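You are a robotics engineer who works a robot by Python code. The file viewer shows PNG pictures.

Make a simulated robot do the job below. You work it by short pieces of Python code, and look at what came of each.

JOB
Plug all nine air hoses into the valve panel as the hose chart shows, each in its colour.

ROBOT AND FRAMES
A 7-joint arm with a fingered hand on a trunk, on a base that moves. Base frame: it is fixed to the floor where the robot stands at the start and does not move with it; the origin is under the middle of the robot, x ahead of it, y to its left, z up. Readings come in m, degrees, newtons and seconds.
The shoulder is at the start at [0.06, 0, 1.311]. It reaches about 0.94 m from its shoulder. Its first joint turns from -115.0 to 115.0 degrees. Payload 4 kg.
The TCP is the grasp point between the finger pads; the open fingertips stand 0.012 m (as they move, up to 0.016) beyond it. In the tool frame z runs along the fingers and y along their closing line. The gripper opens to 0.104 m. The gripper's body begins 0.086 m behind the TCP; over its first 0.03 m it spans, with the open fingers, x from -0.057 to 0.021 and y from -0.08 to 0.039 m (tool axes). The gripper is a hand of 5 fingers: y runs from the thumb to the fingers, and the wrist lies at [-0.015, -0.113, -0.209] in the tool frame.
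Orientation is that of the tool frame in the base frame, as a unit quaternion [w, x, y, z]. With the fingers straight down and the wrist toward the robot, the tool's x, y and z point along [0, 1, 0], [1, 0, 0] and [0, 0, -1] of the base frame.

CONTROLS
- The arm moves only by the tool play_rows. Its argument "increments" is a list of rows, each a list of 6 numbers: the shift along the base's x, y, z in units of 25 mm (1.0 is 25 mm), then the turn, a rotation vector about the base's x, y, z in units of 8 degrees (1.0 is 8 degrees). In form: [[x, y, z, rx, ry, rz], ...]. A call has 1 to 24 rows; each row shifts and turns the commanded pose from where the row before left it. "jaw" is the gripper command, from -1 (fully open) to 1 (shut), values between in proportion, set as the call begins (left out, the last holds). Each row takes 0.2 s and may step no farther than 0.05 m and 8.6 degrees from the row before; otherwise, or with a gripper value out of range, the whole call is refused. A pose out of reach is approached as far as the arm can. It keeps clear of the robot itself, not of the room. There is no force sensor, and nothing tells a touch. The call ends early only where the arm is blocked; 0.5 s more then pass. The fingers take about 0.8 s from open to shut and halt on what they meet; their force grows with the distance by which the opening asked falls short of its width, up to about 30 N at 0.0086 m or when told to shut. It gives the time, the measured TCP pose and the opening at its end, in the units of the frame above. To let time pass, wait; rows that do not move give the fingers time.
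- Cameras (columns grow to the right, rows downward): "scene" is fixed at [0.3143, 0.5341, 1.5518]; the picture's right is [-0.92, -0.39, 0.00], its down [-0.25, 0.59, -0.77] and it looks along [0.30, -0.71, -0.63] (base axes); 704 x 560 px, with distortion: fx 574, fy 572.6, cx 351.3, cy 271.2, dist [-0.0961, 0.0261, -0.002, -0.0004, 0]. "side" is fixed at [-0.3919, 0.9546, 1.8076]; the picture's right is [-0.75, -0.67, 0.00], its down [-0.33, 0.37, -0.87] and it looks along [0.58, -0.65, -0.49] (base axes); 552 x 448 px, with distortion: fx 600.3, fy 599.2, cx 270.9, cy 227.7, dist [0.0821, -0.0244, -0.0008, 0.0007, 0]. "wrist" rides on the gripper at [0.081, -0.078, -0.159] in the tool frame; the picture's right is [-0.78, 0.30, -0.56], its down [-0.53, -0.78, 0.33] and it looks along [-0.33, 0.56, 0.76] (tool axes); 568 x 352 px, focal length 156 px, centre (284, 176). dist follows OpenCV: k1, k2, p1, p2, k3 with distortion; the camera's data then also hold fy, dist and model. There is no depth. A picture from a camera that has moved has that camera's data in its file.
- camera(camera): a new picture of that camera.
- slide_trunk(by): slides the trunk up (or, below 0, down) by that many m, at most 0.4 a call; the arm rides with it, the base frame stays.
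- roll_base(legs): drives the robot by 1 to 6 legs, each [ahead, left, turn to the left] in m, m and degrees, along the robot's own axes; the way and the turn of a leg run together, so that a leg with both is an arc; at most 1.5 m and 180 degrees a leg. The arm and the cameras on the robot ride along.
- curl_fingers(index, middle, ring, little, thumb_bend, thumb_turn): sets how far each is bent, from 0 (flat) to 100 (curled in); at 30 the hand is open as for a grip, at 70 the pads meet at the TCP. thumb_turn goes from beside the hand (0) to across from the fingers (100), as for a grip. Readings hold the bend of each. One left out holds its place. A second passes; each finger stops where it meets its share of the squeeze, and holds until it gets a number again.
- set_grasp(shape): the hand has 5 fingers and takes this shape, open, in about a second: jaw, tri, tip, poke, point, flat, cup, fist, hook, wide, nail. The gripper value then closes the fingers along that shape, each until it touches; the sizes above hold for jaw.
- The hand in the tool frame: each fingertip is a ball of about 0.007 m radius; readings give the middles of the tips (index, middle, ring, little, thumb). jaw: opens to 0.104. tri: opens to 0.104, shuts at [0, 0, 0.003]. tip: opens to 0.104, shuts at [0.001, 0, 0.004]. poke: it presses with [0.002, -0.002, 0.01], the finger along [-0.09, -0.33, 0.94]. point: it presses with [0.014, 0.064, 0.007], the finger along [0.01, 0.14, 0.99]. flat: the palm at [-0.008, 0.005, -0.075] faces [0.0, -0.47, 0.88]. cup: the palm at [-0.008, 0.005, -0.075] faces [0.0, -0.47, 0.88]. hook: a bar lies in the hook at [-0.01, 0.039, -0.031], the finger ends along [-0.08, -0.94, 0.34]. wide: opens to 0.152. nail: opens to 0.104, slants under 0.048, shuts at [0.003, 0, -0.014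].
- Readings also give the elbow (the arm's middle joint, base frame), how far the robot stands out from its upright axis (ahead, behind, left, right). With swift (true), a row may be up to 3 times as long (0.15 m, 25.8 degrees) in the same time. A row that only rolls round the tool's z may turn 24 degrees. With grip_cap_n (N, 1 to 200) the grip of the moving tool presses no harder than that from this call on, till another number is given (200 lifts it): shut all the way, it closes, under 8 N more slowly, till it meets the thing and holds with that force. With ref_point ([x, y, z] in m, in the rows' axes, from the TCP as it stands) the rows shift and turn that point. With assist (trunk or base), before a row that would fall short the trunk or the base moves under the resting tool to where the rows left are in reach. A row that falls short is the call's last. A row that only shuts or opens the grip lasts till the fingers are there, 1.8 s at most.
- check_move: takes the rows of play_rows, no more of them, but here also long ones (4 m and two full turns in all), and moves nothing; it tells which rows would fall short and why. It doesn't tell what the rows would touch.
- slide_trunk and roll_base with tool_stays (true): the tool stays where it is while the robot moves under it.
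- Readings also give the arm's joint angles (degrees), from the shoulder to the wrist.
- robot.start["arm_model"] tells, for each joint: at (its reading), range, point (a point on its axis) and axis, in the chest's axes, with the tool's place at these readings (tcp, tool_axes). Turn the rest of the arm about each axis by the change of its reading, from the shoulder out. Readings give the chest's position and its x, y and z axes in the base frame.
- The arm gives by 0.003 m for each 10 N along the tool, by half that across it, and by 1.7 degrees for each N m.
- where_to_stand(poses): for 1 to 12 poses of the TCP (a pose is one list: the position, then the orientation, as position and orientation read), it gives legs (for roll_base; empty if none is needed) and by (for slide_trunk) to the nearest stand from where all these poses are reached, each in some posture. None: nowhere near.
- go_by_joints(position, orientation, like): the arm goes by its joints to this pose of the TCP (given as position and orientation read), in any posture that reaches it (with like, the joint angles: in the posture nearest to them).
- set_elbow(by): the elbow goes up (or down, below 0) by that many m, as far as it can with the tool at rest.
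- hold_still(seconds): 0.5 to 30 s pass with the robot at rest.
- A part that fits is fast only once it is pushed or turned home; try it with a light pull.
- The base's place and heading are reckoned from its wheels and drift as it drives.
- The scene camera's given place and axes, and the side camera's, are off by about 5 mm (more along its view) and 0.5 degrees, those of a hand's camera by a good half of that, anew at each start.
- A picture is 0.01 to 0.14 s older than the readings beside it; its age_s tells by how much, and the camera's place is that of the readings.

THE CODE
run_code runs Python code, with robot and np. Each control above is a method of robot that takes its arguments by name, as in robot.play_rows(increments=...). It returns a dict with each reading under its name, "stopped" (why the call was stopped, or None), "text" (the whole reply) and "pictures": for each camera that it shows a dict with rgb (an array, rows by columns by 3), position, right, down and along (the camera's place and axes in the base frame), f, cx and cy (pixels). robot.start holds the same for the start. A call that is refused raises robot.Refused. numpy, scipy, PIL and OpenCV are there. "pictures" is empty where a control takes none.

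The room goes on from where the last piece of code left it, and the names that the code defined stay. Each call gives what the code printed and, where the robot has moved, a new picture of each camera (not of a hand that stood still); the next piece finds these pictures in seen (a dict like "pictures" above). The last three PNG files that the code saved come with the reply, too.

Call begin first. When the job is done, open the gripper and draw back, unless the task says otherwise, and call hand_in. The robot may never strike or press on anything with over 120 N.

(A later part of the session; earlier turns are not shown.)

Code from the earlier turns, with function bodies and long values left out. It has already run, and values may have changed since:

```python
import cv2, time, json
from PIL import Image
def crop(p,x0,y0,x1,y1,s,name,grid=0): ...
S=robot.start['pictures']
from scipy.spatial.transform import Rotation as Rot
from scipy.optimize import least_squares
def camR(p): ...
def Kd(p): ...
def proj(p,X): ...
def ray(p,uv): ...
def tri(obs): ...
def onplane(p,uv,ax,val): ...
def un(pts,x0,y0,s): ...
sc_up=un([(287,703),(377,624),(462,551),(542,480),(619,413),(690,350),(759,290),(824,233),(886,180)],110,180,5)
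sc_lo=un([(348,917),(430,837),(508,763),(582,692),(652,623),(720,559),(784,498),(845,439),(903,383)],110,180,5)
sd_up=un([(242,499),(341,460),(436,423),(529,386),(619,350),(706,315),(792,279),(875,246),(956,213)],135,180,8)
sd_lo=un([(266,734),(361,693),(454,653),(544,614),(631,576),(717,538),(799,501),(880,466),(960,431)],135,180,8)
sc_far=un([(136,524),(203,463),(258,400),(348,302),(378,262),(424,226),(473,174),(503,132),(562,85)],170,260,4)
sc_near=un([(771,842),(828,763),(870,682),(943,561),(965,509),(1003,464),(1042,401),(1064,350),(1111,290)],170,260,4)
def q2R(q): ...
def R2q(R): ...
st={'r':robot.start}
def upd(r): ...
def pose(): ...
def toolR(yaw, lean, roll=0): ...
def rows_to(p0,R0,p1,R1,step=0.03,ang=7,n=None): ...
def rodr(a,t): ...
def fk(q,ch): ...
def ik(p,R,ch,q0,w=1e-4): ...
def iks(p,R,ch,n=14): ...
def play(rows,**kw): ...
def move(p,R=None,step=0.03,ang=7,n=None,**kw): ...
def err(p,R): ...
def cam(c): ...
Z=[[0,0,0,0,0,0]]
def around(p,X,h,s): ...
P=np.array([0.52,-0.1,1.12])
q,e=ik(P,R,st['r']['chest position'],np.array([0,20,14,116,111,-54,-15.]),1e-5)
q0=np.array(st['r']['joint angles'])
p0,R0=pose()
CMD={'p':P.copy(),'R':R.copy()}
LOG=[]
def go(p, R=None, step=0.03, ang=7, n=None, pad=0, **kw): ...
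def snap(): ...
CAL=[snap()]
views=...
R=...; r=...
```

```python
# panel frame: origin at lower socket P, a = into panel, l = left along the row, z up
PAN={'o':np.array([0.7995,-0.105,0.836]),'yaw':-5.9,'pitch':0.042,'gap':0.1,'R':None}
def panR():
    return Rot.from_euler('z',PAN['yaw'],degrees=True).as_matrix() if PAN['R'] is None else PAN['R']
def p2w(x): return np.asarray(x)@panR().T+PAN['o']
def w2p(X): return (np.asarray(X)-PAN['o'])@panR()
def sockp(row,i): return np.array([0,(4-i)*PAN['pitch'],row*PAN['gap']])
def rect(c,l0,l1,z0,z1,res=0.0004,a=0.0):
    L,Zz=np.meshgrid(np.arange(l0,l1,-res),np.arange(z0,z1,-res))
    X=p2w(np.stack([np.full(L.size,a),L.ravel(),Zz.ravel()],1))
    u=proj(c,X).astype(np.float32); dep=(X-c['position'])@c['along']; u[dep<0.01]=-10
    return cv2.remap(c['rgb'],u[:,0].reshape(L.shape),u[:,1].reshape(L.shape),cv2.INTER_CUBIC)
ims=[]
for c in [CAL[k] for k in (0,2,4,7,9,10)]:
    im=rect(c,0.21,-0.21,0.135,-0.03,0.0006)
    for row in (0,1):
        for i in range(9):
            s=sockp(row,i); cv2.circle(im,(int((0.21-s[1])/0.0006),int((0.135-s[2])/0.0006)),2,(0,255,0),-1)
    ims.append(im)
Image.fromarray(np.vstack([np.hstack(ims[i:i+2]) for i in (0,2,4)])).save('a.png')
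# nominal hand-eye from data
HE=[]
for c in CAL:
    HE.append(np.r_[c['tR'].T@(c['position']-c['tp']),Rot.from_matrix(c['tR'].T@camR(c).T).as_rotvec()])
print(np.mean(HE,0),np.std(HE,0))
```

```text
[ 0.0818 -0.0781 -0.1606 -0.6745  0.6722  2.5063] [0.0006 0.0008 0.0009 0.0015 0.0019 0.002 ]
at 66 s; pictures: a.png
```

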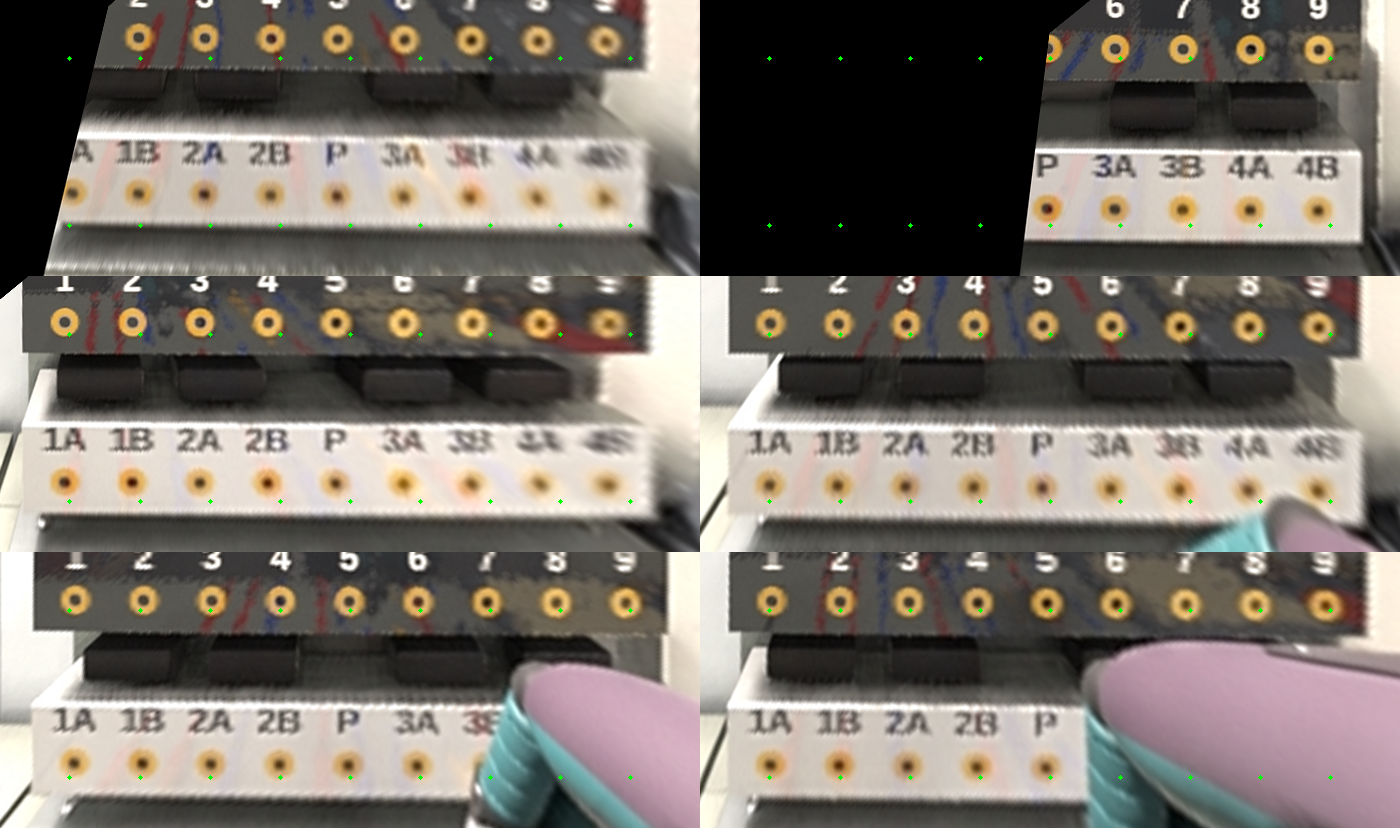

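```python
def ring_t(res,ro=0.0086,ri=0.0034,H=0.012):
    n=int(H/res); y,x=np.mgrid[-n:n+1,-n:n+1]*res; r=np.hypot(x,y)
    t=((r<ro)&(r>ri)).astype(np.float32); return cv2.GaussianBlur(t,(0,0),0.001/res)
def find_ring(c,row,i,search=0.016,res=0.0003):
    s=sockp(row,i);H=0.012+search
    u=proj(c,p2w(s))[0];h,w=c['rgb'].shape[:2]
    if not(8<u[0]<w-8 and 8<u[1]<h-8) or (p2w(s)-c['position'])@c['along']<0.03: return None
    im=rect(c,s[1]+H,s[1]-H,s[2]+H,s[2]-H,res).astype(np.float32)
    if row==1: f=im[...,1]-0.6*im[...,2]
    else: f=im[...,0]-im[...,2]+ 0.5*(im[...,1]-im[...,2])
    T=ring_t(res) if row==1 else ring_t(res,ri=0.0025)
    m=cv2.matchTemplate(f,T,cv2.TM_CCOEFF_NORMED)
    _,mx,_,(x,y)=cv2.minMaxLoc(m)
    if x==0 or y==0 or x==m.shape[1]-1 or y==m.shape[0]-1: return None
    dx=0.5*(m[y,x-1]-m[y,x+1])/(m[y,x-1]-2*m[y,x]+m[y,x+1]);dy=0.5*(m[y-1,x]-m[y+1,x])/(m[y-1,x]-2*m[y,x]+m[y+1,x])
    n=T.shape[0]//2
    q=np.array([0,s[1]+H-(x+dx+n)*res,s[2]+H-(y+dy+n)*res])
    return proj(c,p2w(q))[0],mx
def detect(c,search=0.016,thr=0.8):
    o={}
    for row in (0,1):
        for i in range(9):
            f=find_ring(c,row,i,search)
            if f is not None and f[1]>thr: o[(row,i)]=f[0]
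    return o
PAN['o']=np.array([0.806,-0.105,0.836])
OB=[detect(c,0.018) for c in CAL]
print([len(o) for o in OB])
# free camera poses, panel as the object
def campose(c,x):
    d=dict(c); R=Rot.from_rotvec(x[3:6]).as_matrix()
    M=(R@camR(c).T).T; d['position']=c['position']+x[:3]; d['right'],d['down'],d['along']=M; return d
def pnp(c,o):
    X=np.array([p2w(sockp(*k)) for k in o]);U=np.array(list(o.values()))
    s=least_squares(lambda x:(proj(campose(c,x),X)-U).ravel(),np.zeros(6),loss='soft_l1',f_scale=0.3,x_scale=0.001)
    return s.x,np.sqrt(np.mean(s.fun**2))
for c,o in zip(CAL,OB):
    x,e=pnp(c,o); print(np.round(x[:3]*1000,1),np.round(np.degrees(x[3:]),2),round(e,2))
```

```text
[17, 11, 9, 16, 18, 14, 16, 18, 17, 15, 14, 18, 12, 17]
[-1.4 -4.4 -2.8] [-0.03  0.33  0.38] 0.29
[ 0.2 -3.6 -3. ] [-0.06  0.43  0.08] 0.11
[ 0.9 -3.9 -1.5] [-0.16  0.48  0.14] 0.12
[-0.5 -4.6 -1.8] [-0.13  0.51  0.16] 0.16
[ 0.3 -4.4 -3. ] [0.01 0.37 0.24] 0.09
[-1.6 -4.5 -2.6] [-0.25  0.48  0.19] 0.17
[ 1.1 -2.9 -2.1] [-0.2   0.39  0.17] 0.12
[ 2.  -3.6 -2. ] [-0.17  0.16  0.35] 0.11
[ 2.  -1.3 -3.2] [-0.29  0.07  0.2 ] 0.14
[ 2.5 -0.5 -3.6] [-0.22  0.06  0.26] 0.14
[ 2.  -1.  -3.3] [-0.24 -0.06  0.41] 0.04
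[ 1.4 -2.1 -3.7] [-0.24  0.36  0.36] 0.12
[-1.5 -3.7 -1.6] [-0.02  0.51  0.21] 0.09
[-1.4 -4.3 -2. ] [-0.07  0.36  0.34] 0.19
at 66 s; pictures: none, as the robot has not moved
```

```python
HE0=np.mean(HE,0); HEp0=HE0[:3]; HER0=Rot.from_rotvec(HE0[3:]).as_matrix()
def mkcam(tp,tR,hp,hR):
    M=(tR@hR).T
    return {'position':tp+tR@hp,'right':M[0],'down':M[1],'along':M[2],'f':156.,'cx':284.,'cy':176.}
def src(c,mode):
    if mode=='read': return c['tp'],c['tR']
    if mode=='cmd': return c['cp'],c['cR']
    R=camR(c).T@HER0.T; p=c['position']-R@HEp0
    if mode=='cam': return p,R
    return (p+c['tp'])/2, Rot.from_matrix([R,c['tR']]).mean().as_matrix()
def BA(CAL,OB,mode,sp=0.0007,sr=0.1,freeC=False):
    n=len(CAL);S_=[src(c,mode) for c in CAL]
    def unp(x):
        hp=HEp0+x[:3];hR=Rot.from_rotvec(x[3:6]).as_matrix()@HER0
        o=np.array([0.806,-0.105,0.836])+x[6:9];PR=Rot.from_rotvec(x[9:12]).as_matrix()@Rot.from_euler('z',-5.9,degrees=True).as_matrix()
        return hp,hR,o,PR,0.042+x[12],0.1+x[13]
    def f(x):
        hp,hR,o,PR,pi,ga=unp(x);res=[]
        for k in range(n):
            d=x[18+6*k:24+6*k];tp=S_[k][0]+d[:3];tR=Rot.from_rotvec(d[3:]).as_matrix()@S_[k][1]
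            X=np.array([[x[17]*r_,(4-i)*pi,r_*ga] for r_,i in OB[k]])@PR.T+o
            cm=mkcam(tp,tR,hp,hR); cm['cx']+=x[14]*1000;cm['cy']+=x[15]*1000;cm['f']+=x[16]*1000
            res.append(((proj(cm,X)-np.array(list(OB[k].values())))/0.12).ravel())
            res.append(np.r_[d[:3]/sp,d[3:]/np.radians(sr)])
        res.append(x[14:17]*1000/(2 if freeC else 0.001))
        return np.concatenate(res)
    s=least_squares(f,np.zeros(18+6*n),loss='soft_l1',f_scale=2,x_scale=0.001,max_nfev=25)
    return s,unp(s.x)
RES={}
for mode in ['read','cam','cmd','avg']:
    s,u=BA(CAL,OB,mode,freeC=True);RES[mode]=(s,u)
    D=s.x[18:].reshape(-1,6)
    print(mode,'cost',round(s.cost),'he',np.round(s.x[:3]*1000,1),np.round(np.degrees(s.x[3:6]),2),'o',u[2],np.round(np.degrees(s.x[9:12]),2),round(u[4],5),round(u[5],4),'cx,cy,f,da',np.round(s.x[14:18]*1000,2))
    print('   pose resid std',np.round(D[:,:3].std(0)*1000,2),np.round(np.degrees(D[:,3:].std(0)),3))
```

```text
read cost 228 he [-1.3  4.8  5.2] [ 0.01 -0.13 -0.17] o [ 0.8077 -0.1061  0.8351] [ 0.02  0.11 -0.24] 0.04197 0.0996 cx,cy,f,da [-0.82  0.08 -0.28 -0.21]
   pose resid std [0.56 0.33 0.37] [0.06  0.039 0.107]
cam cost 225 he [0.5 4.4 2.8] [-0.01 -0.11 -0.13] o [ 0.808  -0.1058  0.8375] [ 0.1   0.77 -0.28] 0.04207 0.0999 cx,cy,f,da [-0.83  0.02 -0.27 -1.39]
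   pose resid std [0.44 0.45 0.56] [0.05  0.044 0.064]
cmd cost 268 he [-1.5  5.5  5.2] [-0.27 -0.01  0.09] o [ 0.8082 -0.1083  0.8334] [ 0.25  2.03 -0.61] 0.0421 0.0999 cx,cy,f,da [-0.8   0.04 -0.29 -3.9 ]
   pose resid std [0.77 1.68 0.88] [0.064 0.09  0.123]
avg cost 219 he [-0.4  4.5  4. ] [ 0.   -0.12 -0.15] o [ 0.8078 -0.1059  0.8363] [ 0.04  0.3  -0.26] 0.04202 0.0998 cx,cy,f,da [-0.82  0.05 -0.27 -0.56]
   pose resid std [0.36 0.23 0.35] [0.046 0.032 0.073]
at 66 s; pictures: none, as the robot has not moved
```

```python
def BA2(CAL,OB):
    n=len(CAL);S_=[src(c,'avg') for c in CAL]
    def unp(x):
        return HEp0+x[:3],Rot.from_rotvec(x[3:6]).as_matrix()@HER0,np.array([0.806,-0.105,0.836])+x[6:9],-5.9+np.degrees(x[9])
    def f(x):
        hp,hR,o,yaw=unp(x);PR=Rot.from_euler('z',yaw,degrees=True).as_matrix();res=[]
        for k in range(n):
            d=x[12+6*k:18+6*k];tp=S_[k][0]+d[:3];tR=Rot.from_rotvec(d[3:]).as_matrix()@S_[k][1]
            X=np.array([[0,(4-i)*0.042,r_*0.1] for r_,i in OB[k]])@PR.T+o
            cm=mkcam(tp,tR,hp,hR); cm['cx']+=x[10]*1000;cm['cy']+=x[11]*1000
            res.append(((proj(cm,X)-np.array(list(OB[k].values())))/0.12).ravel())
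            res.append(np.r_[d[:3]/0.0005,d[3:]/np.radians(0.08)])
        return np.concatenate(res)
    s=least_squares(f,np.zeros(12+6*n),loss='soft_l1',f_scale=2,x_scale=0.001,max_nfev=25)
    return s,unp(s.x)
s,u=BA2(CAL,OB)
HEp,HER,PAN['o'],PAN['yaw']=u; WC=(284+s.x[10]*1000,176+s.x[11]*1000)
print(s.cost,HEp,PAN,WC, np.sqrt(np.diag(np.linalg.inv(s.jac.T@s.jac)))[:12]*1000)
def setcam(c,tp,tR):
    d=dict(c); d.update(mkcam(tp,tR,HEp,HER)); d['cx'],d['cy']=WC; d['ep']=tp; d['eR']=tR; return d
def refine(c,search=0.004,thr=0.8,skip=()):
    tp,tR=src(c,'avg'); d=setcam(c,tp,tR)
    o={k:v for k,v in detect(d,search,thr).items() if k not in skip}
    if len(o)==0: d['n']=0;d['rms']=0;d['dx']=np.zeros(6); return d
    X=np.array([p2w(sockp(*k)) for k in o]);U=np.array(list(o.values()))
    g=lambda x:setcam(c,tp+x[:3],Rot.from_rotvec(x[3:]).as_matrix()@tR)
    s=least_squares(lambda x:np.r_[((proj(g(x),X)-U)/0.2).ravel(),x[:3]/0.0005,x[3:]/np.radians(0.08)],np.zeros(6),loss='soft_l1',f_scale=1.5,x_scale=0.001)
    d=g(s.x); d['n']=len(o); d['rms']=np.sqrt(np.mean(s.fun[:-6]**2))*0.2; d['dx']=s.x; return d
CR=[refine(c) for c in CAL]
print([(c['n'],round(c['rms'],2)) for c in CR])
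def recth(c,a0,a1,l0,l1,z,res=0.0003):
    # top view, panel up in the picture, left = left
    L,A_=np.meshgrid(np.arange(l0,l1,-res),np.arange(a0,a1,-res))
    X=p2w(np.stack([A_.ravel(),L.ravel(),np.full(L.size,z)],1))
    u=proj(c,X).astype(np.float32); dep=(X-c['position'])@c['along']; u[dep<0.01]=-10
    return cv2.remap(c['rgb'],u[:,0].reshape(L.shape),u[:,1].reshape(L.shape),cv2.INTER_CUBIC)
ims=[recth(CR[k],0.0,-0.09,0.2,0.06,-0.048,0.00025) for k in (4,5,7,8,9,10)]
Image.fromarray(np.vstack([np.hstack(ims[i:i+2]) for i in (0,2,4)])).save('a.png')
```

```text
227.67807019794404 [ 0.0815 -0.0735 -0.157 ] {'o': array([ 0.8077, -0.106 ,  0.836 ]), 'yaw': np.float64(-6.137828418468509), 'pitch': 0.042, 'gap': 0.1, 'R': None} (np.float64(283.36717091113036), np.float64(175.69361895418012)) [0.4711 0.3493 0.6713 0.9868 0.726  1.1568 0.2931 0.3757 0.7425 1.3772 0.106  0.0991]
[(16, np.float64(0.16)), (11, np.float64(0.11)), (9, np.float64(0.12)), (16, np.float64(0.12)), (18, np.float64(0.1)), (14, np.float64(0.18)), (16, np.float64(0.13)), (18, np.float64(0.1)), (17, np.float64(0.11)), (15, np.float64(0.11)), (14, np.float64(0.08)), (18, np.float64(0.11)), (12, np.float64(0.08)), (17, np.float64(0.21))]
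at 66 s; pictures: a.png
```

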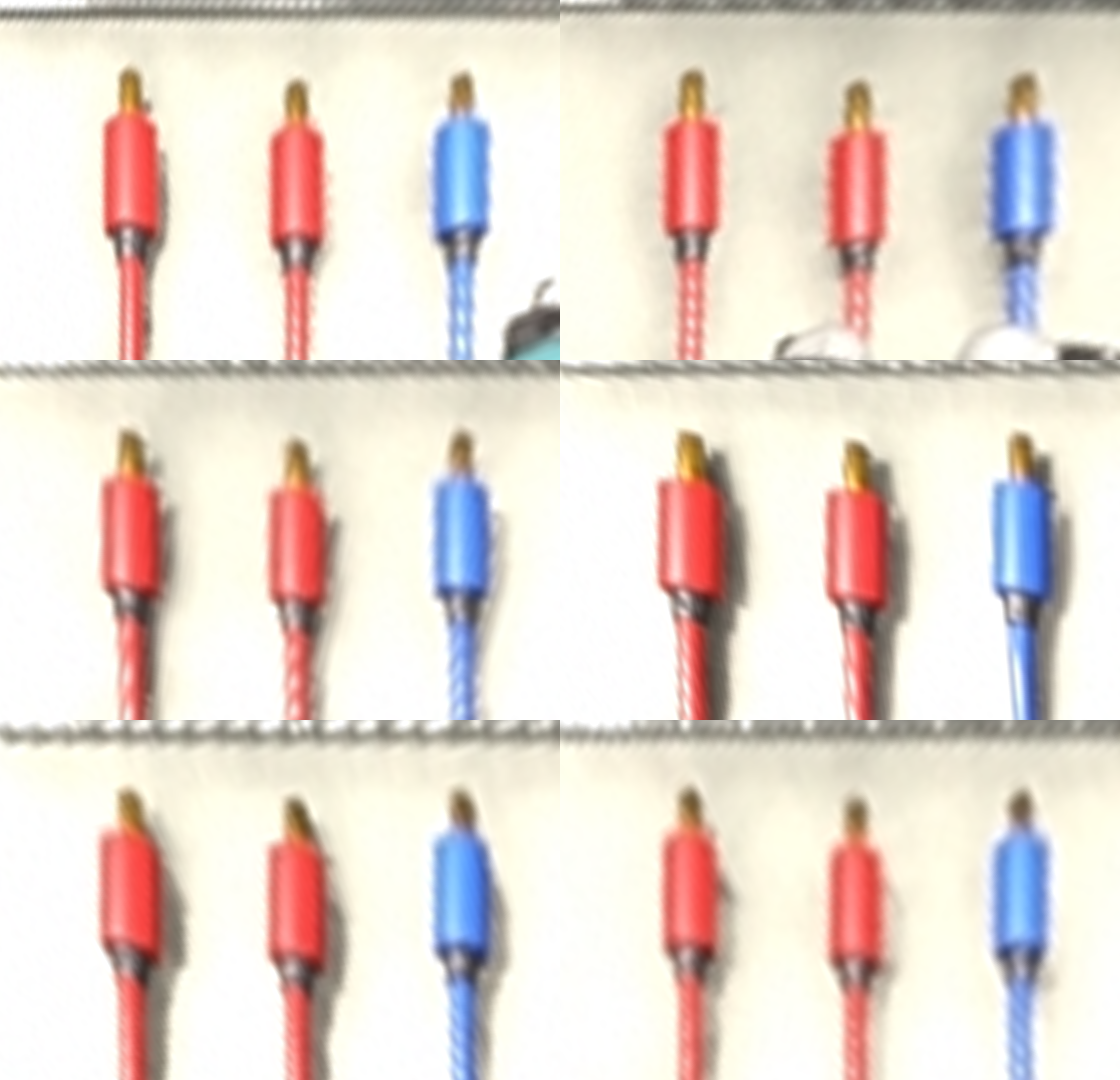

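```python
from scipy.special import ndtr
from scipy.spatial import ConvexHull
DIM={'rb':0.0062,'Lb':0.028,'rp':0.0028,'Lp':0.013,'rc':0.0038,'Lc':0.007,'rh':0.0028}
TH=np.linspace(0,2*np.pi,20,endpoint=False)
def cylpts(C,d,t0,t1,r0,r1=None):
    e1=np.cross(d,[0.01,0.02,1.]);e1/=np.linalg.norm(e1);e2=np.cross(d,e1)
    ring=np.outer(np.cos(TH),e1)+np.outer(np.sin(TH),e2)
    return np.vstack([C+d*t0+ring*r0*1.008,C+d*t1+ring*(r0 if r1 is None else r1)*1.008])
def parts(C,d,D=None):
    D=D or DIM; h=D['Lb']/2
    return [cylpts(C,d,h,h+D['Lp'],D['rp']),cylpts(C,d,-h,h,D['rb']),cylpts(C,d,-h,-h-D['Lc'],D['rc']*1.12,D['rc']*0.88),cylpts(C,d,-h-D['Lc'],-h-D['Lc']-0.012,D['rh'])]
def sdf(U,px):
    eq=ConvexHull(U).equations; return (px@eq[:,:2].T+eq[:,2]).max(1)
def alphas(c,C,d,px,D=None,sig=0.65):
    D=D or DIM
    al=[ndtr(-sdf(proj(c,P_),px)/sig) for P_ in parts(C,d,D)]
    t=(c['position']-C)@d; h=D['Lb']/2
    order=[0,1,2,3] if t>h else ([1,0,2,3] if t>-h else [3,2,1,0])   # front to back
    out=[None]*4;rem=np.ones(len(px))
    for k in order: out[k]=np.minimum(al[k],rem); rem=rem-out[k]
    return out,rem
CW=np.array([[1,-1,0],[0,1,-1],[0.1,0.1,0.1]]).T
def roi(c,C,d,m=3.0,mask=None):
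    U=proj(c,np.vstack(parts(C,d)[:3]));h,w=c['rgb'].shape[:2]
    x0,y0=np.floor(U.min(0)-m-1).astype(int);x1,y1=np.ceil(U.max(0)+m+1).astype(int)
    yy,xx=np.mgrid[max(y0,0):min(y1,h),max(x0,0):min(x1,w)];px=np.c_[xx.ravel(),yy.ravel()].astype(float)
    dm=np.min([sdf(proj(c,P_),px) for P_ in parts(C,d)[:3]],0); k=dm<m
    if mask is not None: k&=mask(px)
    px=px[k]; return px,c['rgb'][px[:,1].astype(int),px[:,0].astype(int)].astype(float)@CW
def plugres(c,C,d,px,I,D=None):
    a,bg=alphas(c,C,d,px,D)
    u0,u1=proj(c,np.array([C,C+d*0.01]));t=(u1-u0)/np.linalg.norm(u1-u0);s=(px-u0)@t/15
    A=np.stack([a[0],a[1],a[2],a[3],bg,bg*s],1)
    co=np.linalg.solve(A.T@A+1e-3*np.eye(A.shape[1]),A.T@I)
    return (A@co-I).ravel()/8
def dirv(yaw,pit): 
    y,p=np.radians([yaw,pit]); return np.array([np.cos(y)*np.cos(p),np.sin(y)*np.cos(p),np.sin(p)])
def overlay(c,C,d,h=30,s=10,extra=None):
    u=np.round(proj(c,C)[0]).astype(int); im=around(c,C,h,s).copy()
    f=lambda U:((U-(u-h)+0.5)*s).astype(np.int32)
    for P_ in parts(C,d)[:3]:
        U=proj(c,P_); cv2.polylines(im,[f(U[ConvexHull(U).vertices])],True,(0,255,0),1,cv2.LINE_AA)
    if extra is not None:
        for X in extra: cv2.circle(im,tuple(map(int,f(proj(c,X))[0])),3,(255,0,255),-1)
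    return im
C0=p2w([-0.0435,0.1675,-0.048]); d0=dirv(-6,0)
vs=[CR[k] for k in (0,4,5,6,7,8,9,10,11,13)]
x=np.array([0,0,0,0,0,6.2,28,2.8,13.])
for it in range(2):
    mk=lambda x:(C0+x[:3]/1000,dirv(-6+x[3],x[4]),dict(DIM,rb=x[5]/1000,Lb=x[6]/1000,rp=x[7]/1000,Lp=x[8]/1000))
    RO=[roi(c,*mk(x)[:2]) for c in vs]
    s=least_squares(lambda x:np.concatenate([plugres(c,*mk(x)[:2],*ro,mk(x)[2]) for c,ro in zip(vs,RO) if len(ro[0])>50]),x,diff_step=None,loss='soft_l1',max_nfev=20)
    x=s.x; print(x,mk(x)[0],s.cost)
Image.fromarray(np.vstack([np.hstack([overlay(c,*mk(x)[:2],h=25,s=6) for c in vs[i:i+5]]) for i in (0,5)])).save('a.png')
```

```text
[-1.5481  0.0239 -0.3233 -0.0139  1.483   6.5746 25.8983  2.6021 11.9117] [0.7809 0.0652 0.7877] 7911.837378543755
[-1.5814  0.0116 -0.288   0.0742  1.3238  6.5709 25.9355  2.5959 11.9178] [0.7808 0.0652 0.7877] 8070.189901325969
at 66 s; pictures: a.png
```

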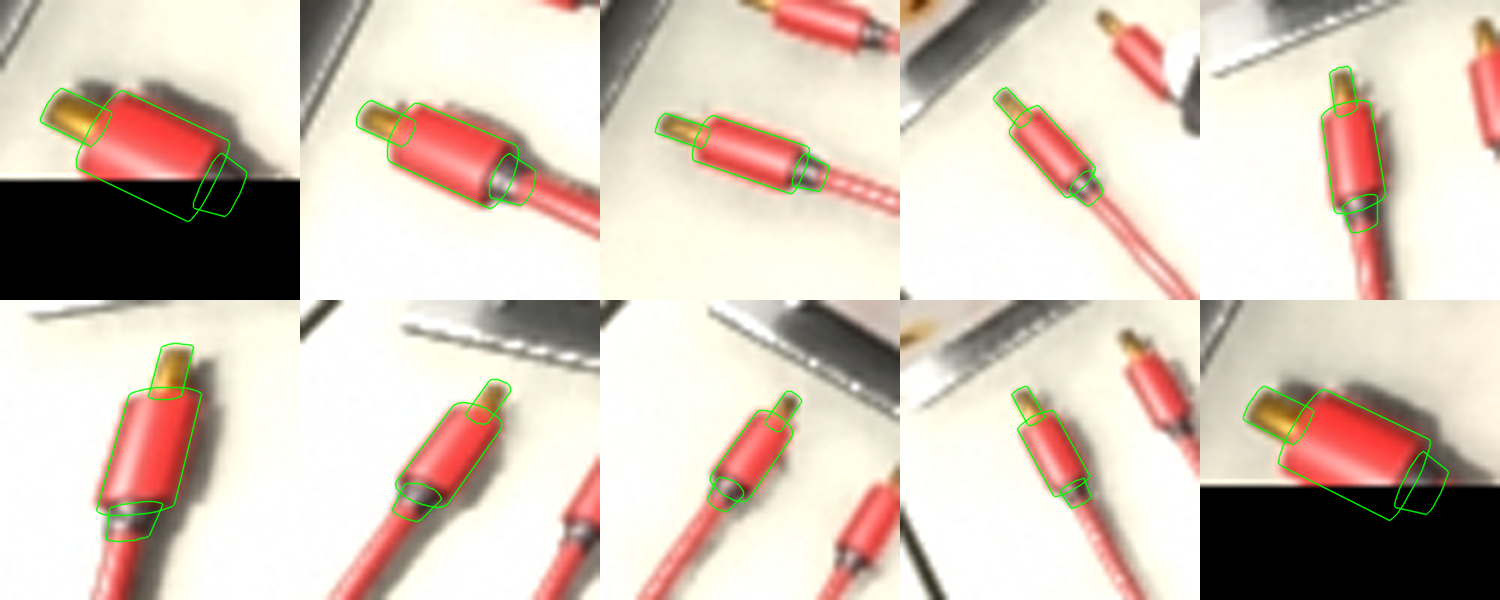

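```python
DIM.update(rb=0.0065,Lb=0.026,rp=0.0026,Lp=0.012,Lc=0.006)
ZP=0.7877; MID=np.array([0.0005,-0.0007,0.0035]); LEAN=35
def look(**kw): return refine(snap(),**kw)
def servo(p,R,tol=0.0005,it=3,verbose=True,vis=True,**kw):
    # p: wanted true TCP position. returns the last wrist picture with estimated pose
    p=np.array(p,float)
    for k in range(it+1):
        c=look(**kw) if vis else setcam(*(lambda s:(s,*src(s,'avg')))(snap()))
        e=p-c['ep']; er=Rot.from_matrix(R@c['eR'].T).as_rotvec(degrees=True)
        if verbose: print('  servo err',np.round(e*1000,1),np.round(er,2),c.get('n'))
        if np.abs(e).max()<tol or k==it: return c
        go(CMD['p']+e,CMD['R'],step=0.004,pad=1)
def fitplug(c,C,yaw,z=ZP,mask=None,its=2):
    x=np.array([0,0,0.]);C=np.array([C[0],C[1],z])
    mk=lambda x:(C+np.r_[x[:2],0]/1000,dirv(yaw+x[2],0))
    for it in range(its):
        ro=roi(c,*mk(x),mask=mask)
        s=least_squares(lambda x:plugres(c,*mk(x),*ro),x,loss='soft_l1',max_nfev=20,x_scale=[1,1,4]);x=s.x
    return mk(x)[0],yaw+x[2],np.sqrt(np.mean(s.fun**2))
C=np.array([0.7808,0.0652,ZP]);R=toolR(-6.1,LEAN)
r=play(Z,jaw=0.5)
r=go(C+[-0.01,0,0.05]-R@MID,R,pad=1);print(r['joint angles'],r['elbow'],r['grip_width'])
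r=go(C+[0,0,0.025]-R@MID,R,step=0.01,pad=1)
c=servo(C+[0,0,0.025]-R@MID,R)
print(CMD['p']-c['ep'])
Image.fromarray(overlay(c,C,dirv(-6,0),h=50,s=8)).save('a.png')
```

```text
[-56.3, 103.4, -80.6, 63.8, 50.0, 50.1, 122.0] [0.3086, 0.243, 1.0886] 0.0242
  servo err [ 0.9  1.6 -0.1] [ 0.16  0.1  -0.14] 11
  servo err [0.5 0.1 0.1] [ 0.16  0.07 -0.19] 10
  servo err [0.4 0.1 0.1] [ 0.17  0.06 -0.18] 10
[0.0019 0.0018 0.    ]
at 72 s; pictures: scene, wrist, side, a.png
```

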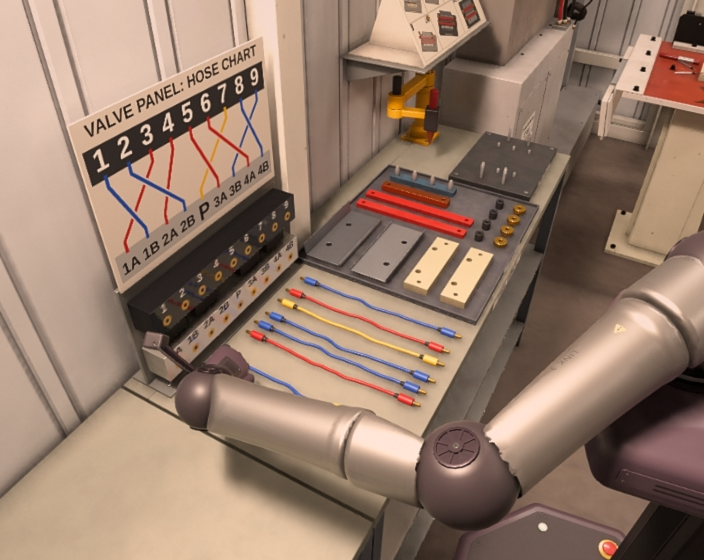

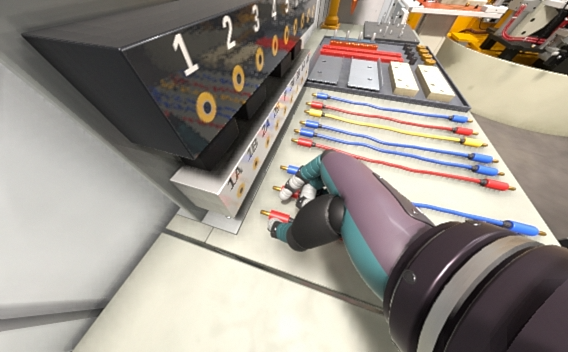

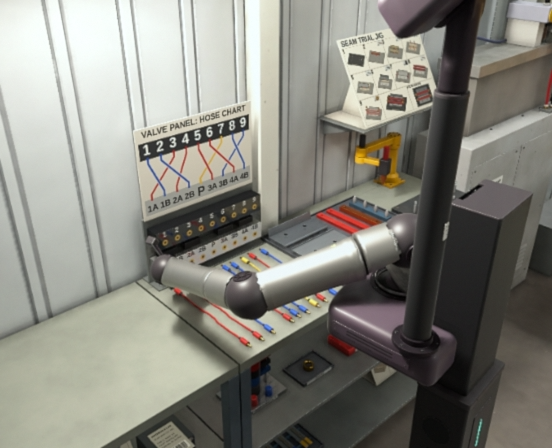

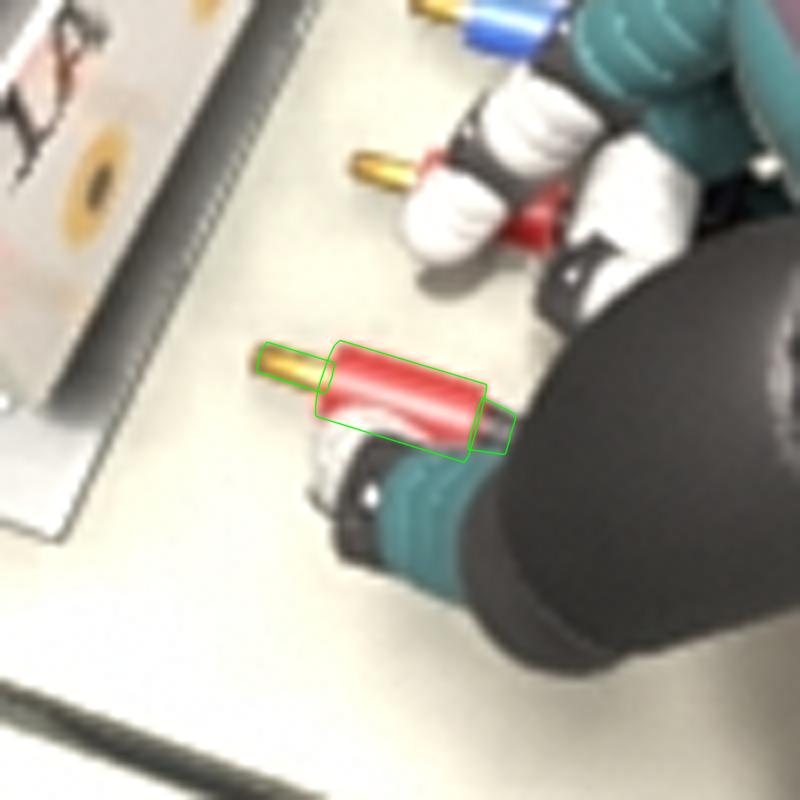

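```python
r=go(CMD['p']+[0,0,-0.02],step=0.007,pad=1)
tgt=C+[0,0,0.001]-R@MID
c0=servo(tgt,R)
r=play(Z*3,jaw=0.8,grip_cap_n=10); print(r['grip_width'],r['fingertips'][0],r['fingertips'][4])
c1=look()
r=play(Z*3,jaw=1,grip_cap_n=25); print(r['grip_width'],r['fingertips'][0],r['fingertips'][4])
c2=look(); print(c2['ep']-tgt)
Image.fromarray(np.hstack([overlay(c,C,dirv(-6,0),h=30,s=8) for c in (c0,c1,c2)])).save('a.png')
```

```text
servo err [-0.7 -0.1 -5.1] [ 0.15  0.14 -0.16] 9
  servo err [ 0.4 -0.5 -1.3] [ 0.16  0.16 -0.18] 8
  servo err [ 0.2 -0.6 -1. ] [ 0.12  0.19 -0.24] 8
  servo err [-0.1 -0.4 -0.8] [ 0.18  0.31 -0.17] 8
0.0116 [0.0012, 0.0093, 0.0032] [0.0021, -0.0129, 0.0025]
0.009 [0.001, 0.0089, 0.0033] [0.0024, -0.0119, 0.0011]
[0.0005 0.0001 0.0001]
at 77 s; pictures: scene, wrist, side, a.png
```

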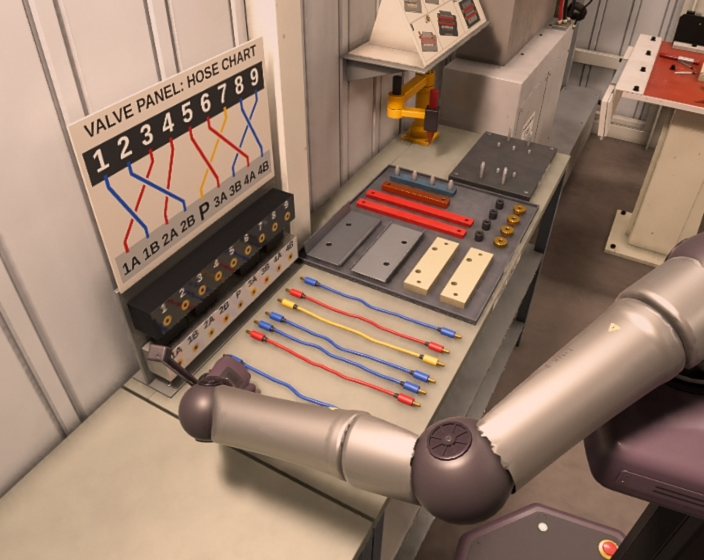

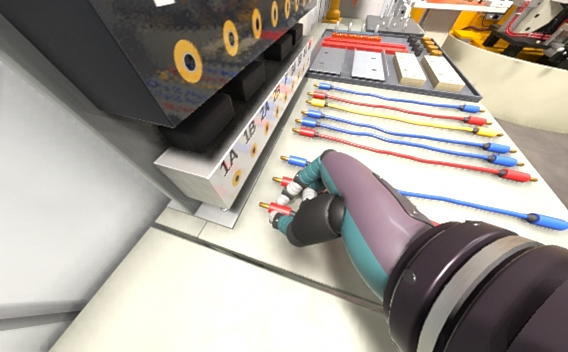

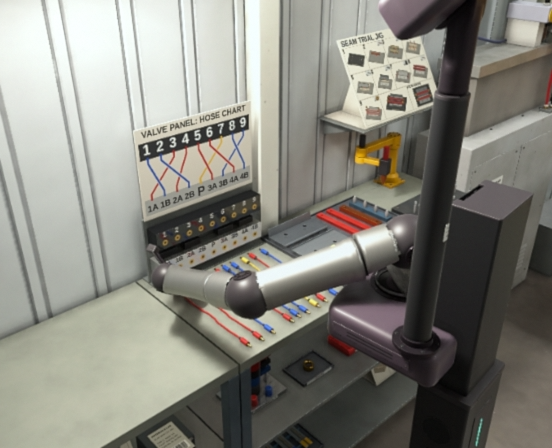

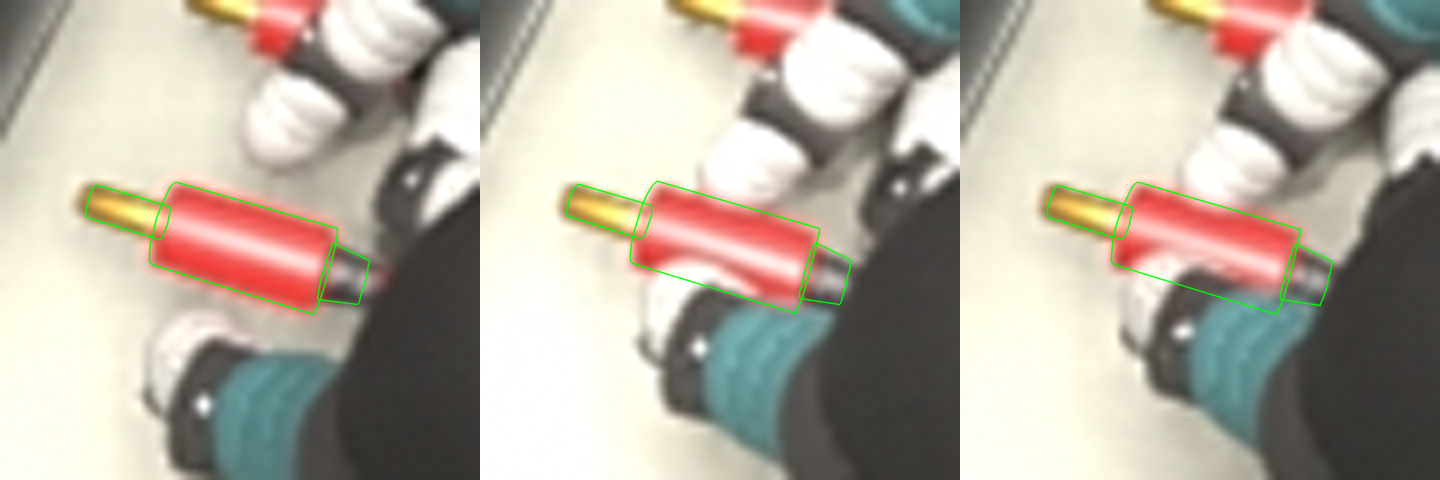

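```python
G={'C':c2['eR'].T@(C-c2['ep']),'d':c2['eR'].T@dirv(-6,0)}
print(G, CMD['p']-c2['ep'])
r=go(CMD['p']+[-0.002,0,0.02],step=0.005,pad=1); c3=look()
r=go(CMD['p']+[-0.002,0,0.03],step=0.008,pad=1); c4=look()
print(r['grip_width'],r['fingertips'][0],r['fingertips'][4])
def inh(c,G): return c['ep']+c['eR']@G['C'],c['eR']@G['d']
Image.fromarray(np.hstack([overlay(c,*inh(c,G),h=30,s=8) for c in (c2,c3,c4)])).save('a.png')
print(w2p(inh(c4,G)[0]))
```

```text
{'C': array([-0.0006, -0.0005,  0.0041]), 'd': array([0.8151, 0.0021, 0.5794])} [ 0.0008  0.0004 -0.0036]
0.0094 [0.0018, 0.0095, 0.0038] [0.0024, -0.0134, 0.0021]
[-0.05    0.1669 -0.0016]
at 80 s; pictures: scene, wrist, side, a.png
```

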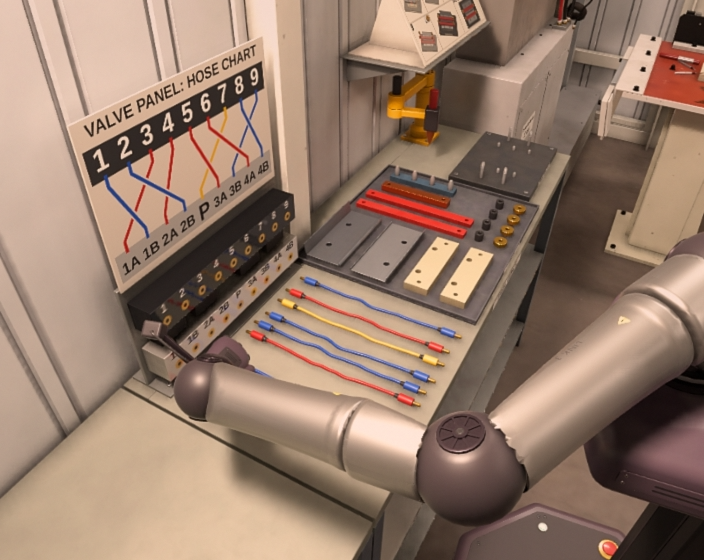

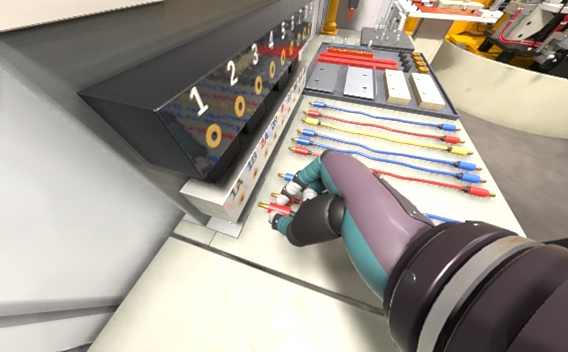

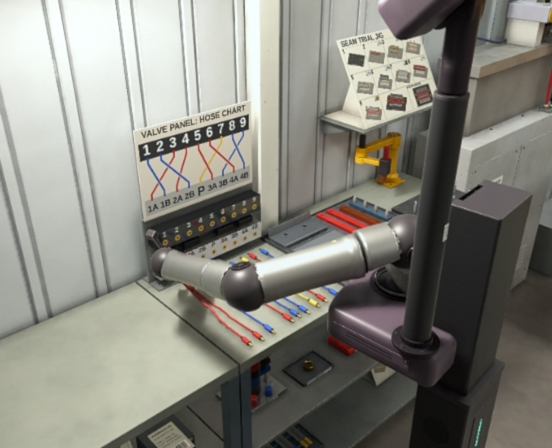

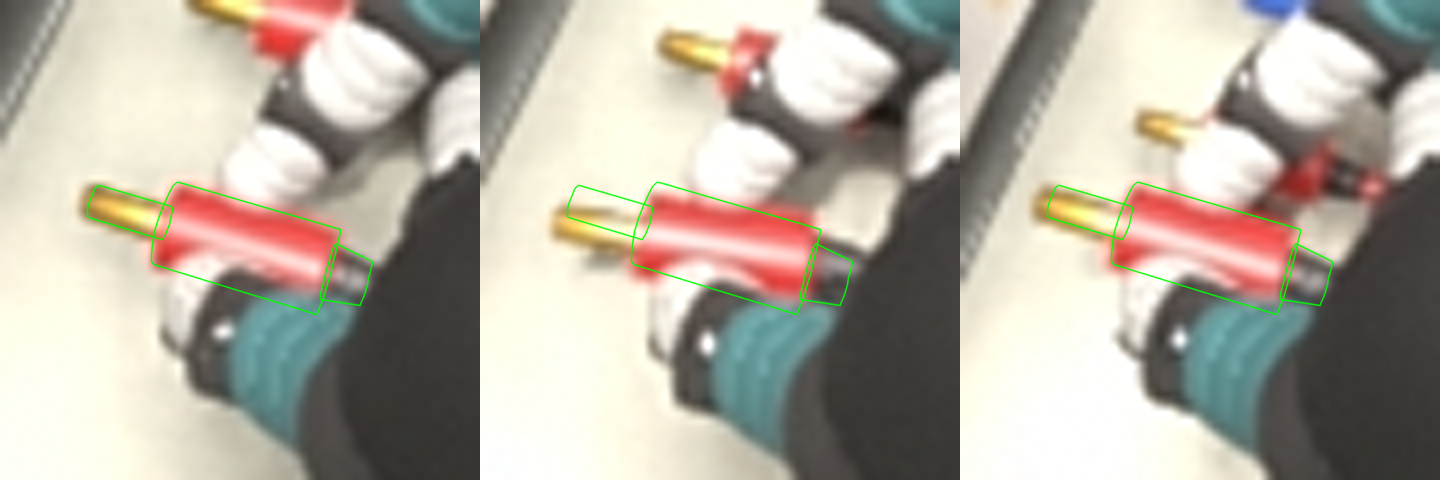

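```python
cs=[]
for k in range(3):
    r=upd(robot.hold_still(seconds=1)); cs.append(look()); print(r['grip_width'],r['fingertips'][0],r['fingertips'][4])
Image.fromarray(np.hstack([overlay(c,*inh(c,G),h=30,s=8) for c in cs])).save('a.png')
p,_=pose()
Image.fromarray(np.hstack([around(cam('scene'),p,60,6),around(cam('side'),p,45,8)])).save('b.png')
```

```text
0.0099 [0.0018, 0.0095, 0.0038] [0.0024, -0.0134, 0.0021]
0.0099 [0.0018, 0.0095, 0.0038] [0.0024, -0.0134, 0.0021]
0.0099 [0.0018, 0.0095, 0.0038] [0.0024, -0.0134, 0.0021]
at 84 s; pictures: scene, wrist, side, a.png, b.png
```

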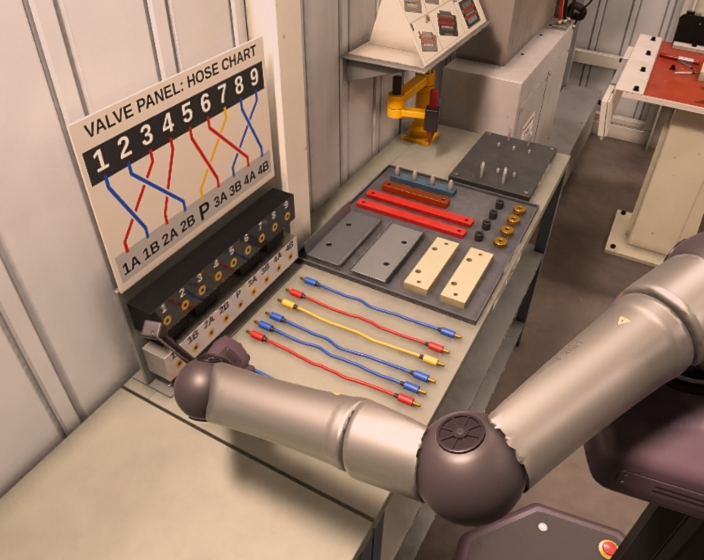

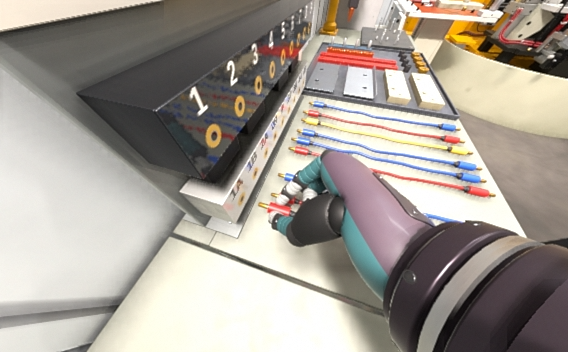

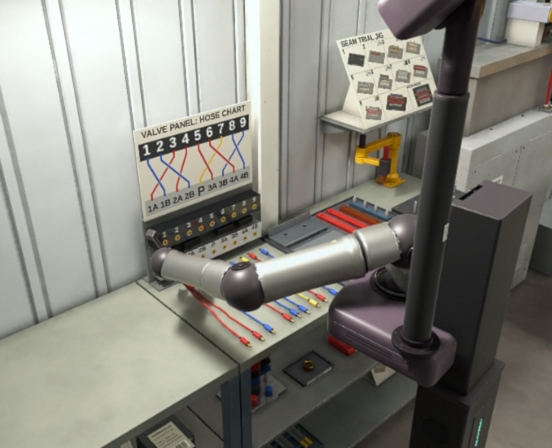

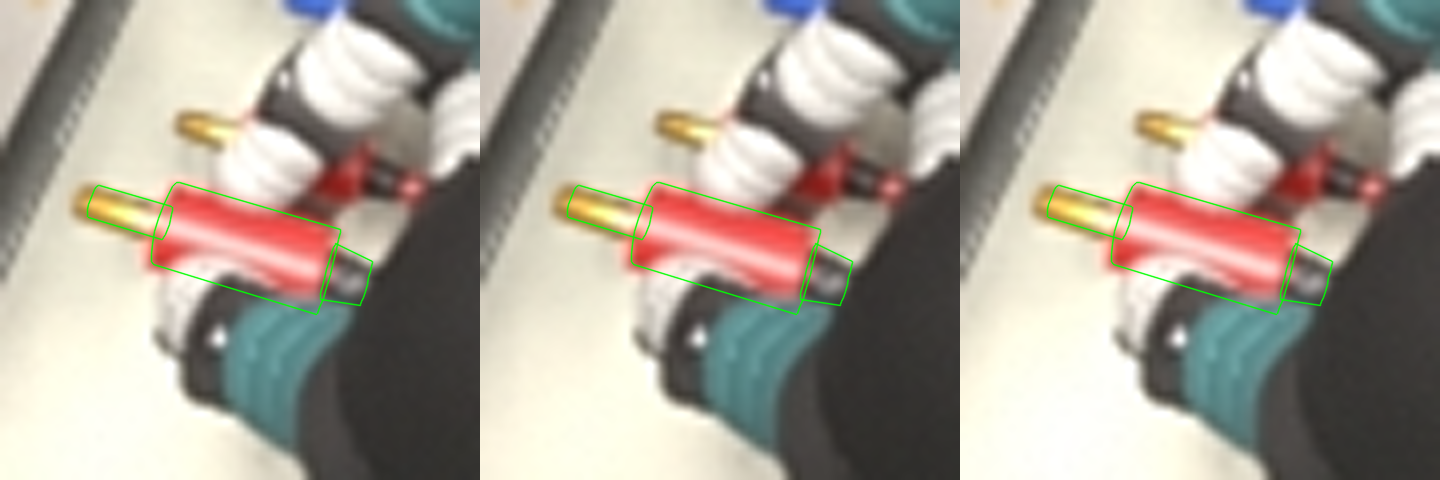

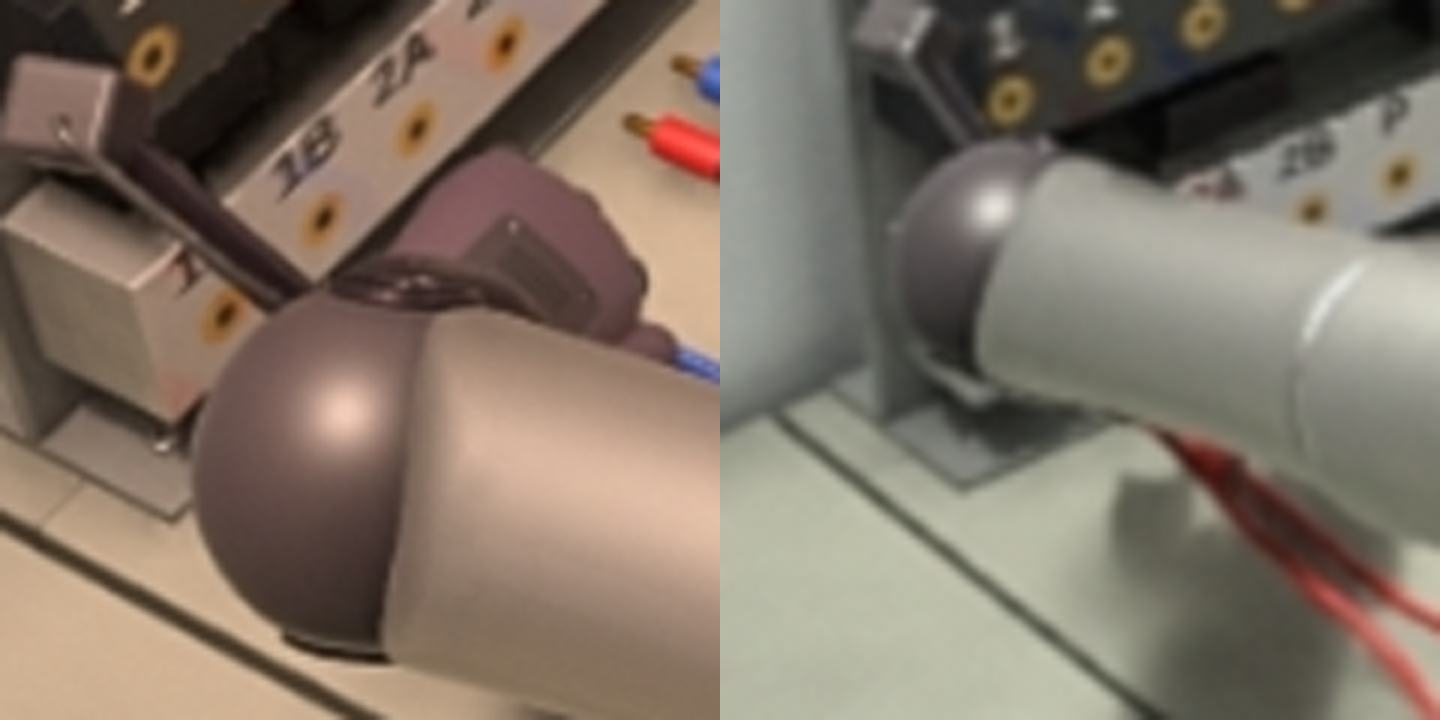

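```python
def fixcam(name,pic,pts0):
    c=dict(pic)
    X=np.array([p2w(sockp(r_,i)) for r_ in (0,1) for i in range(9)])
    def solve(X,U,sg):
        s=least_squares(lambda x:np.r_[((proj(campose(pic,x),X)-U)/sg).ravel(),x[:3]/0.008,x[3:]/np.radians(0.6)],np.zeros(6),x_scale=0.001,loss='soft_l1'); return s
    s=solve(X,pts0,0.4); c=campose(pic,s.x)
    o=detect(c,0.005,0.7); X=np.array([p2w(sockp(*k)) for k in o]);U=np.array(list(o.values()))
    s=solve(X,U,0.12); print(name,len(o),s.x[:3]*1000,np.degrees(s.x[3:]),np.sqrt(np.mean(s.fun[:-6]**2))*0.12)
    c=campose(pic,s.x); return {k:c[k] for k in ('position','right','down','along')}
FIX={'scene':fixcam('scene',S['scene'],np.vstack([sc_lo,sc_up])),'side':fixcam('side',S['side'],np.vstack([sd_lo,sd_up]))}
def fcam(name,pic=None):
    d=dict(pic if pic is not None else cam(name)); d.update(FIX[name]); return d
# plug positions on the bench from the scene camera, and from wrist views
s0=fcam('scene',S['scene'])
FAR=[];NEAR=[]
for i in range(9):
    a=fitplug(s0,onplane(s0,sc_far[i],2,ZP),-6); b=fitplug(s0,onplane(s0,sc_near[i],2,ZP),174)
    ws=[]
    for k in (1,2,3,4,5,8):
        u=proj(CR[k],a[0])[0]
        if 10<u[0]<265 and 10<u[1]<340: ws.append(fitplug(CR[k],a[0],-6))
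    w=np.median([np.r_[x[0][:2],x[1]] for x in ws],0)
    FAR.append(w);NEAR.append(b); print(i,a[0],round(a[1],1),'| wrist',w,len(ws),'| near',b[0],round(b[1],1))
def about(G,Cw,R): return np.array(Cw)-R@G['C']
Cn=inh(cs[-1],G)[0]; off=CMD['p']-cs[-1]['ep']
R2=toolR(-6.1,LEAN,30)
print(R2@np.array([-0.015,-0.113,-0.209]))
print(robot.check_move(increments=rows_to(CMD['p'],CMD['R'],about(G,Cn,R2),R2))['text'])
```

```text
scene 18 [3.4333 5.5627 5.5732] [-0.3353  0.2951  0.0178] 0.1705120474274222
side 18 [2.3908 8.6777 2.9837] [-0.1439 -0.1801  0.113 ] 0.15336306483996637
0 [0.7814 0.0644 0.7877] -6.7 | wrist [ 0.7807  0.0652 -5.9285] 3 | near [0.4796 0.0973 0.7877] 174.7
1 [0.7744 0.0235 0.7877] -6.9 | wrist [ 0.7736  0.0242 -6.0134] 4 | near [0.4725 0.0563 0.7877] 174.8
2 [ 0.7718 -0.0176  0.7877] -6.8 | wrist [ 0.7715 -0.0169 -5.9819] 4 | near [0.4696 0.0152 0.7877] 175.0
3 [ 0.7654 -0.088   0.7877] -7.2 | wrist [ 0.7648 -0.0871 -5.8061] 3 | near [ 0.4635 -0.0553  0.7877] 175.2
4 [ 0.7647 -0.1169  0.7877] -7.1 | wrist [ 0.7646 -0.1159 -5.9311] 4 | near [ 0.4626 -0.084   0.7877] 175.6
5 [ 0.7572 -0.1465  0.7877] -6.9 | wrist [ 0.7571 -0.1459 -5.7706] 4 | near [ 0.4548 -0.1138  0.7877] 175.4
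6 [ 0.7531 -0.1895  0.7877] -5.8 | wrist [ 0.7528 -0.1887 -6.6343] 4 | near [ 0.4512 -0.1565  0.7877] 176.6
7 [ 0.7531 -0.2239  0.7877] -7.0 | wrist [ 0.7527 -0.223  -5.8879] 2 | near [ 0.4511 -0.191   0.7877] 175.5
numpy/_core/fromnumeric.py:3860: RuntimeWarning: Mean of empty slice.
  return _methods._mean(a, axis=axis, dtype=dtype,
numpy/_core/_methods.py:144: RuntimeWarning: invalid value encountered in scalar divide
  ret = ret.dtype.type(ret / rcount)
8 [ 0.7429 -0.269   0.7877] -7.5 | wrist nan 0 | near [ 0.4405 -0.2363  0.7877] 175.5
[-0.1297  0.0305  0.1973]
every row is in reach
fingertips at the last pose, as now bent (base frame): [[0.776, 0.054, 0.831], [0.731, 0.047, 0.877], [0.713, 0.052, 0.874], [0.702, 0.056, 0.872], [0.777, 0.073, 0.844]]
at 84 s; pictures: scene, wrist, side
```

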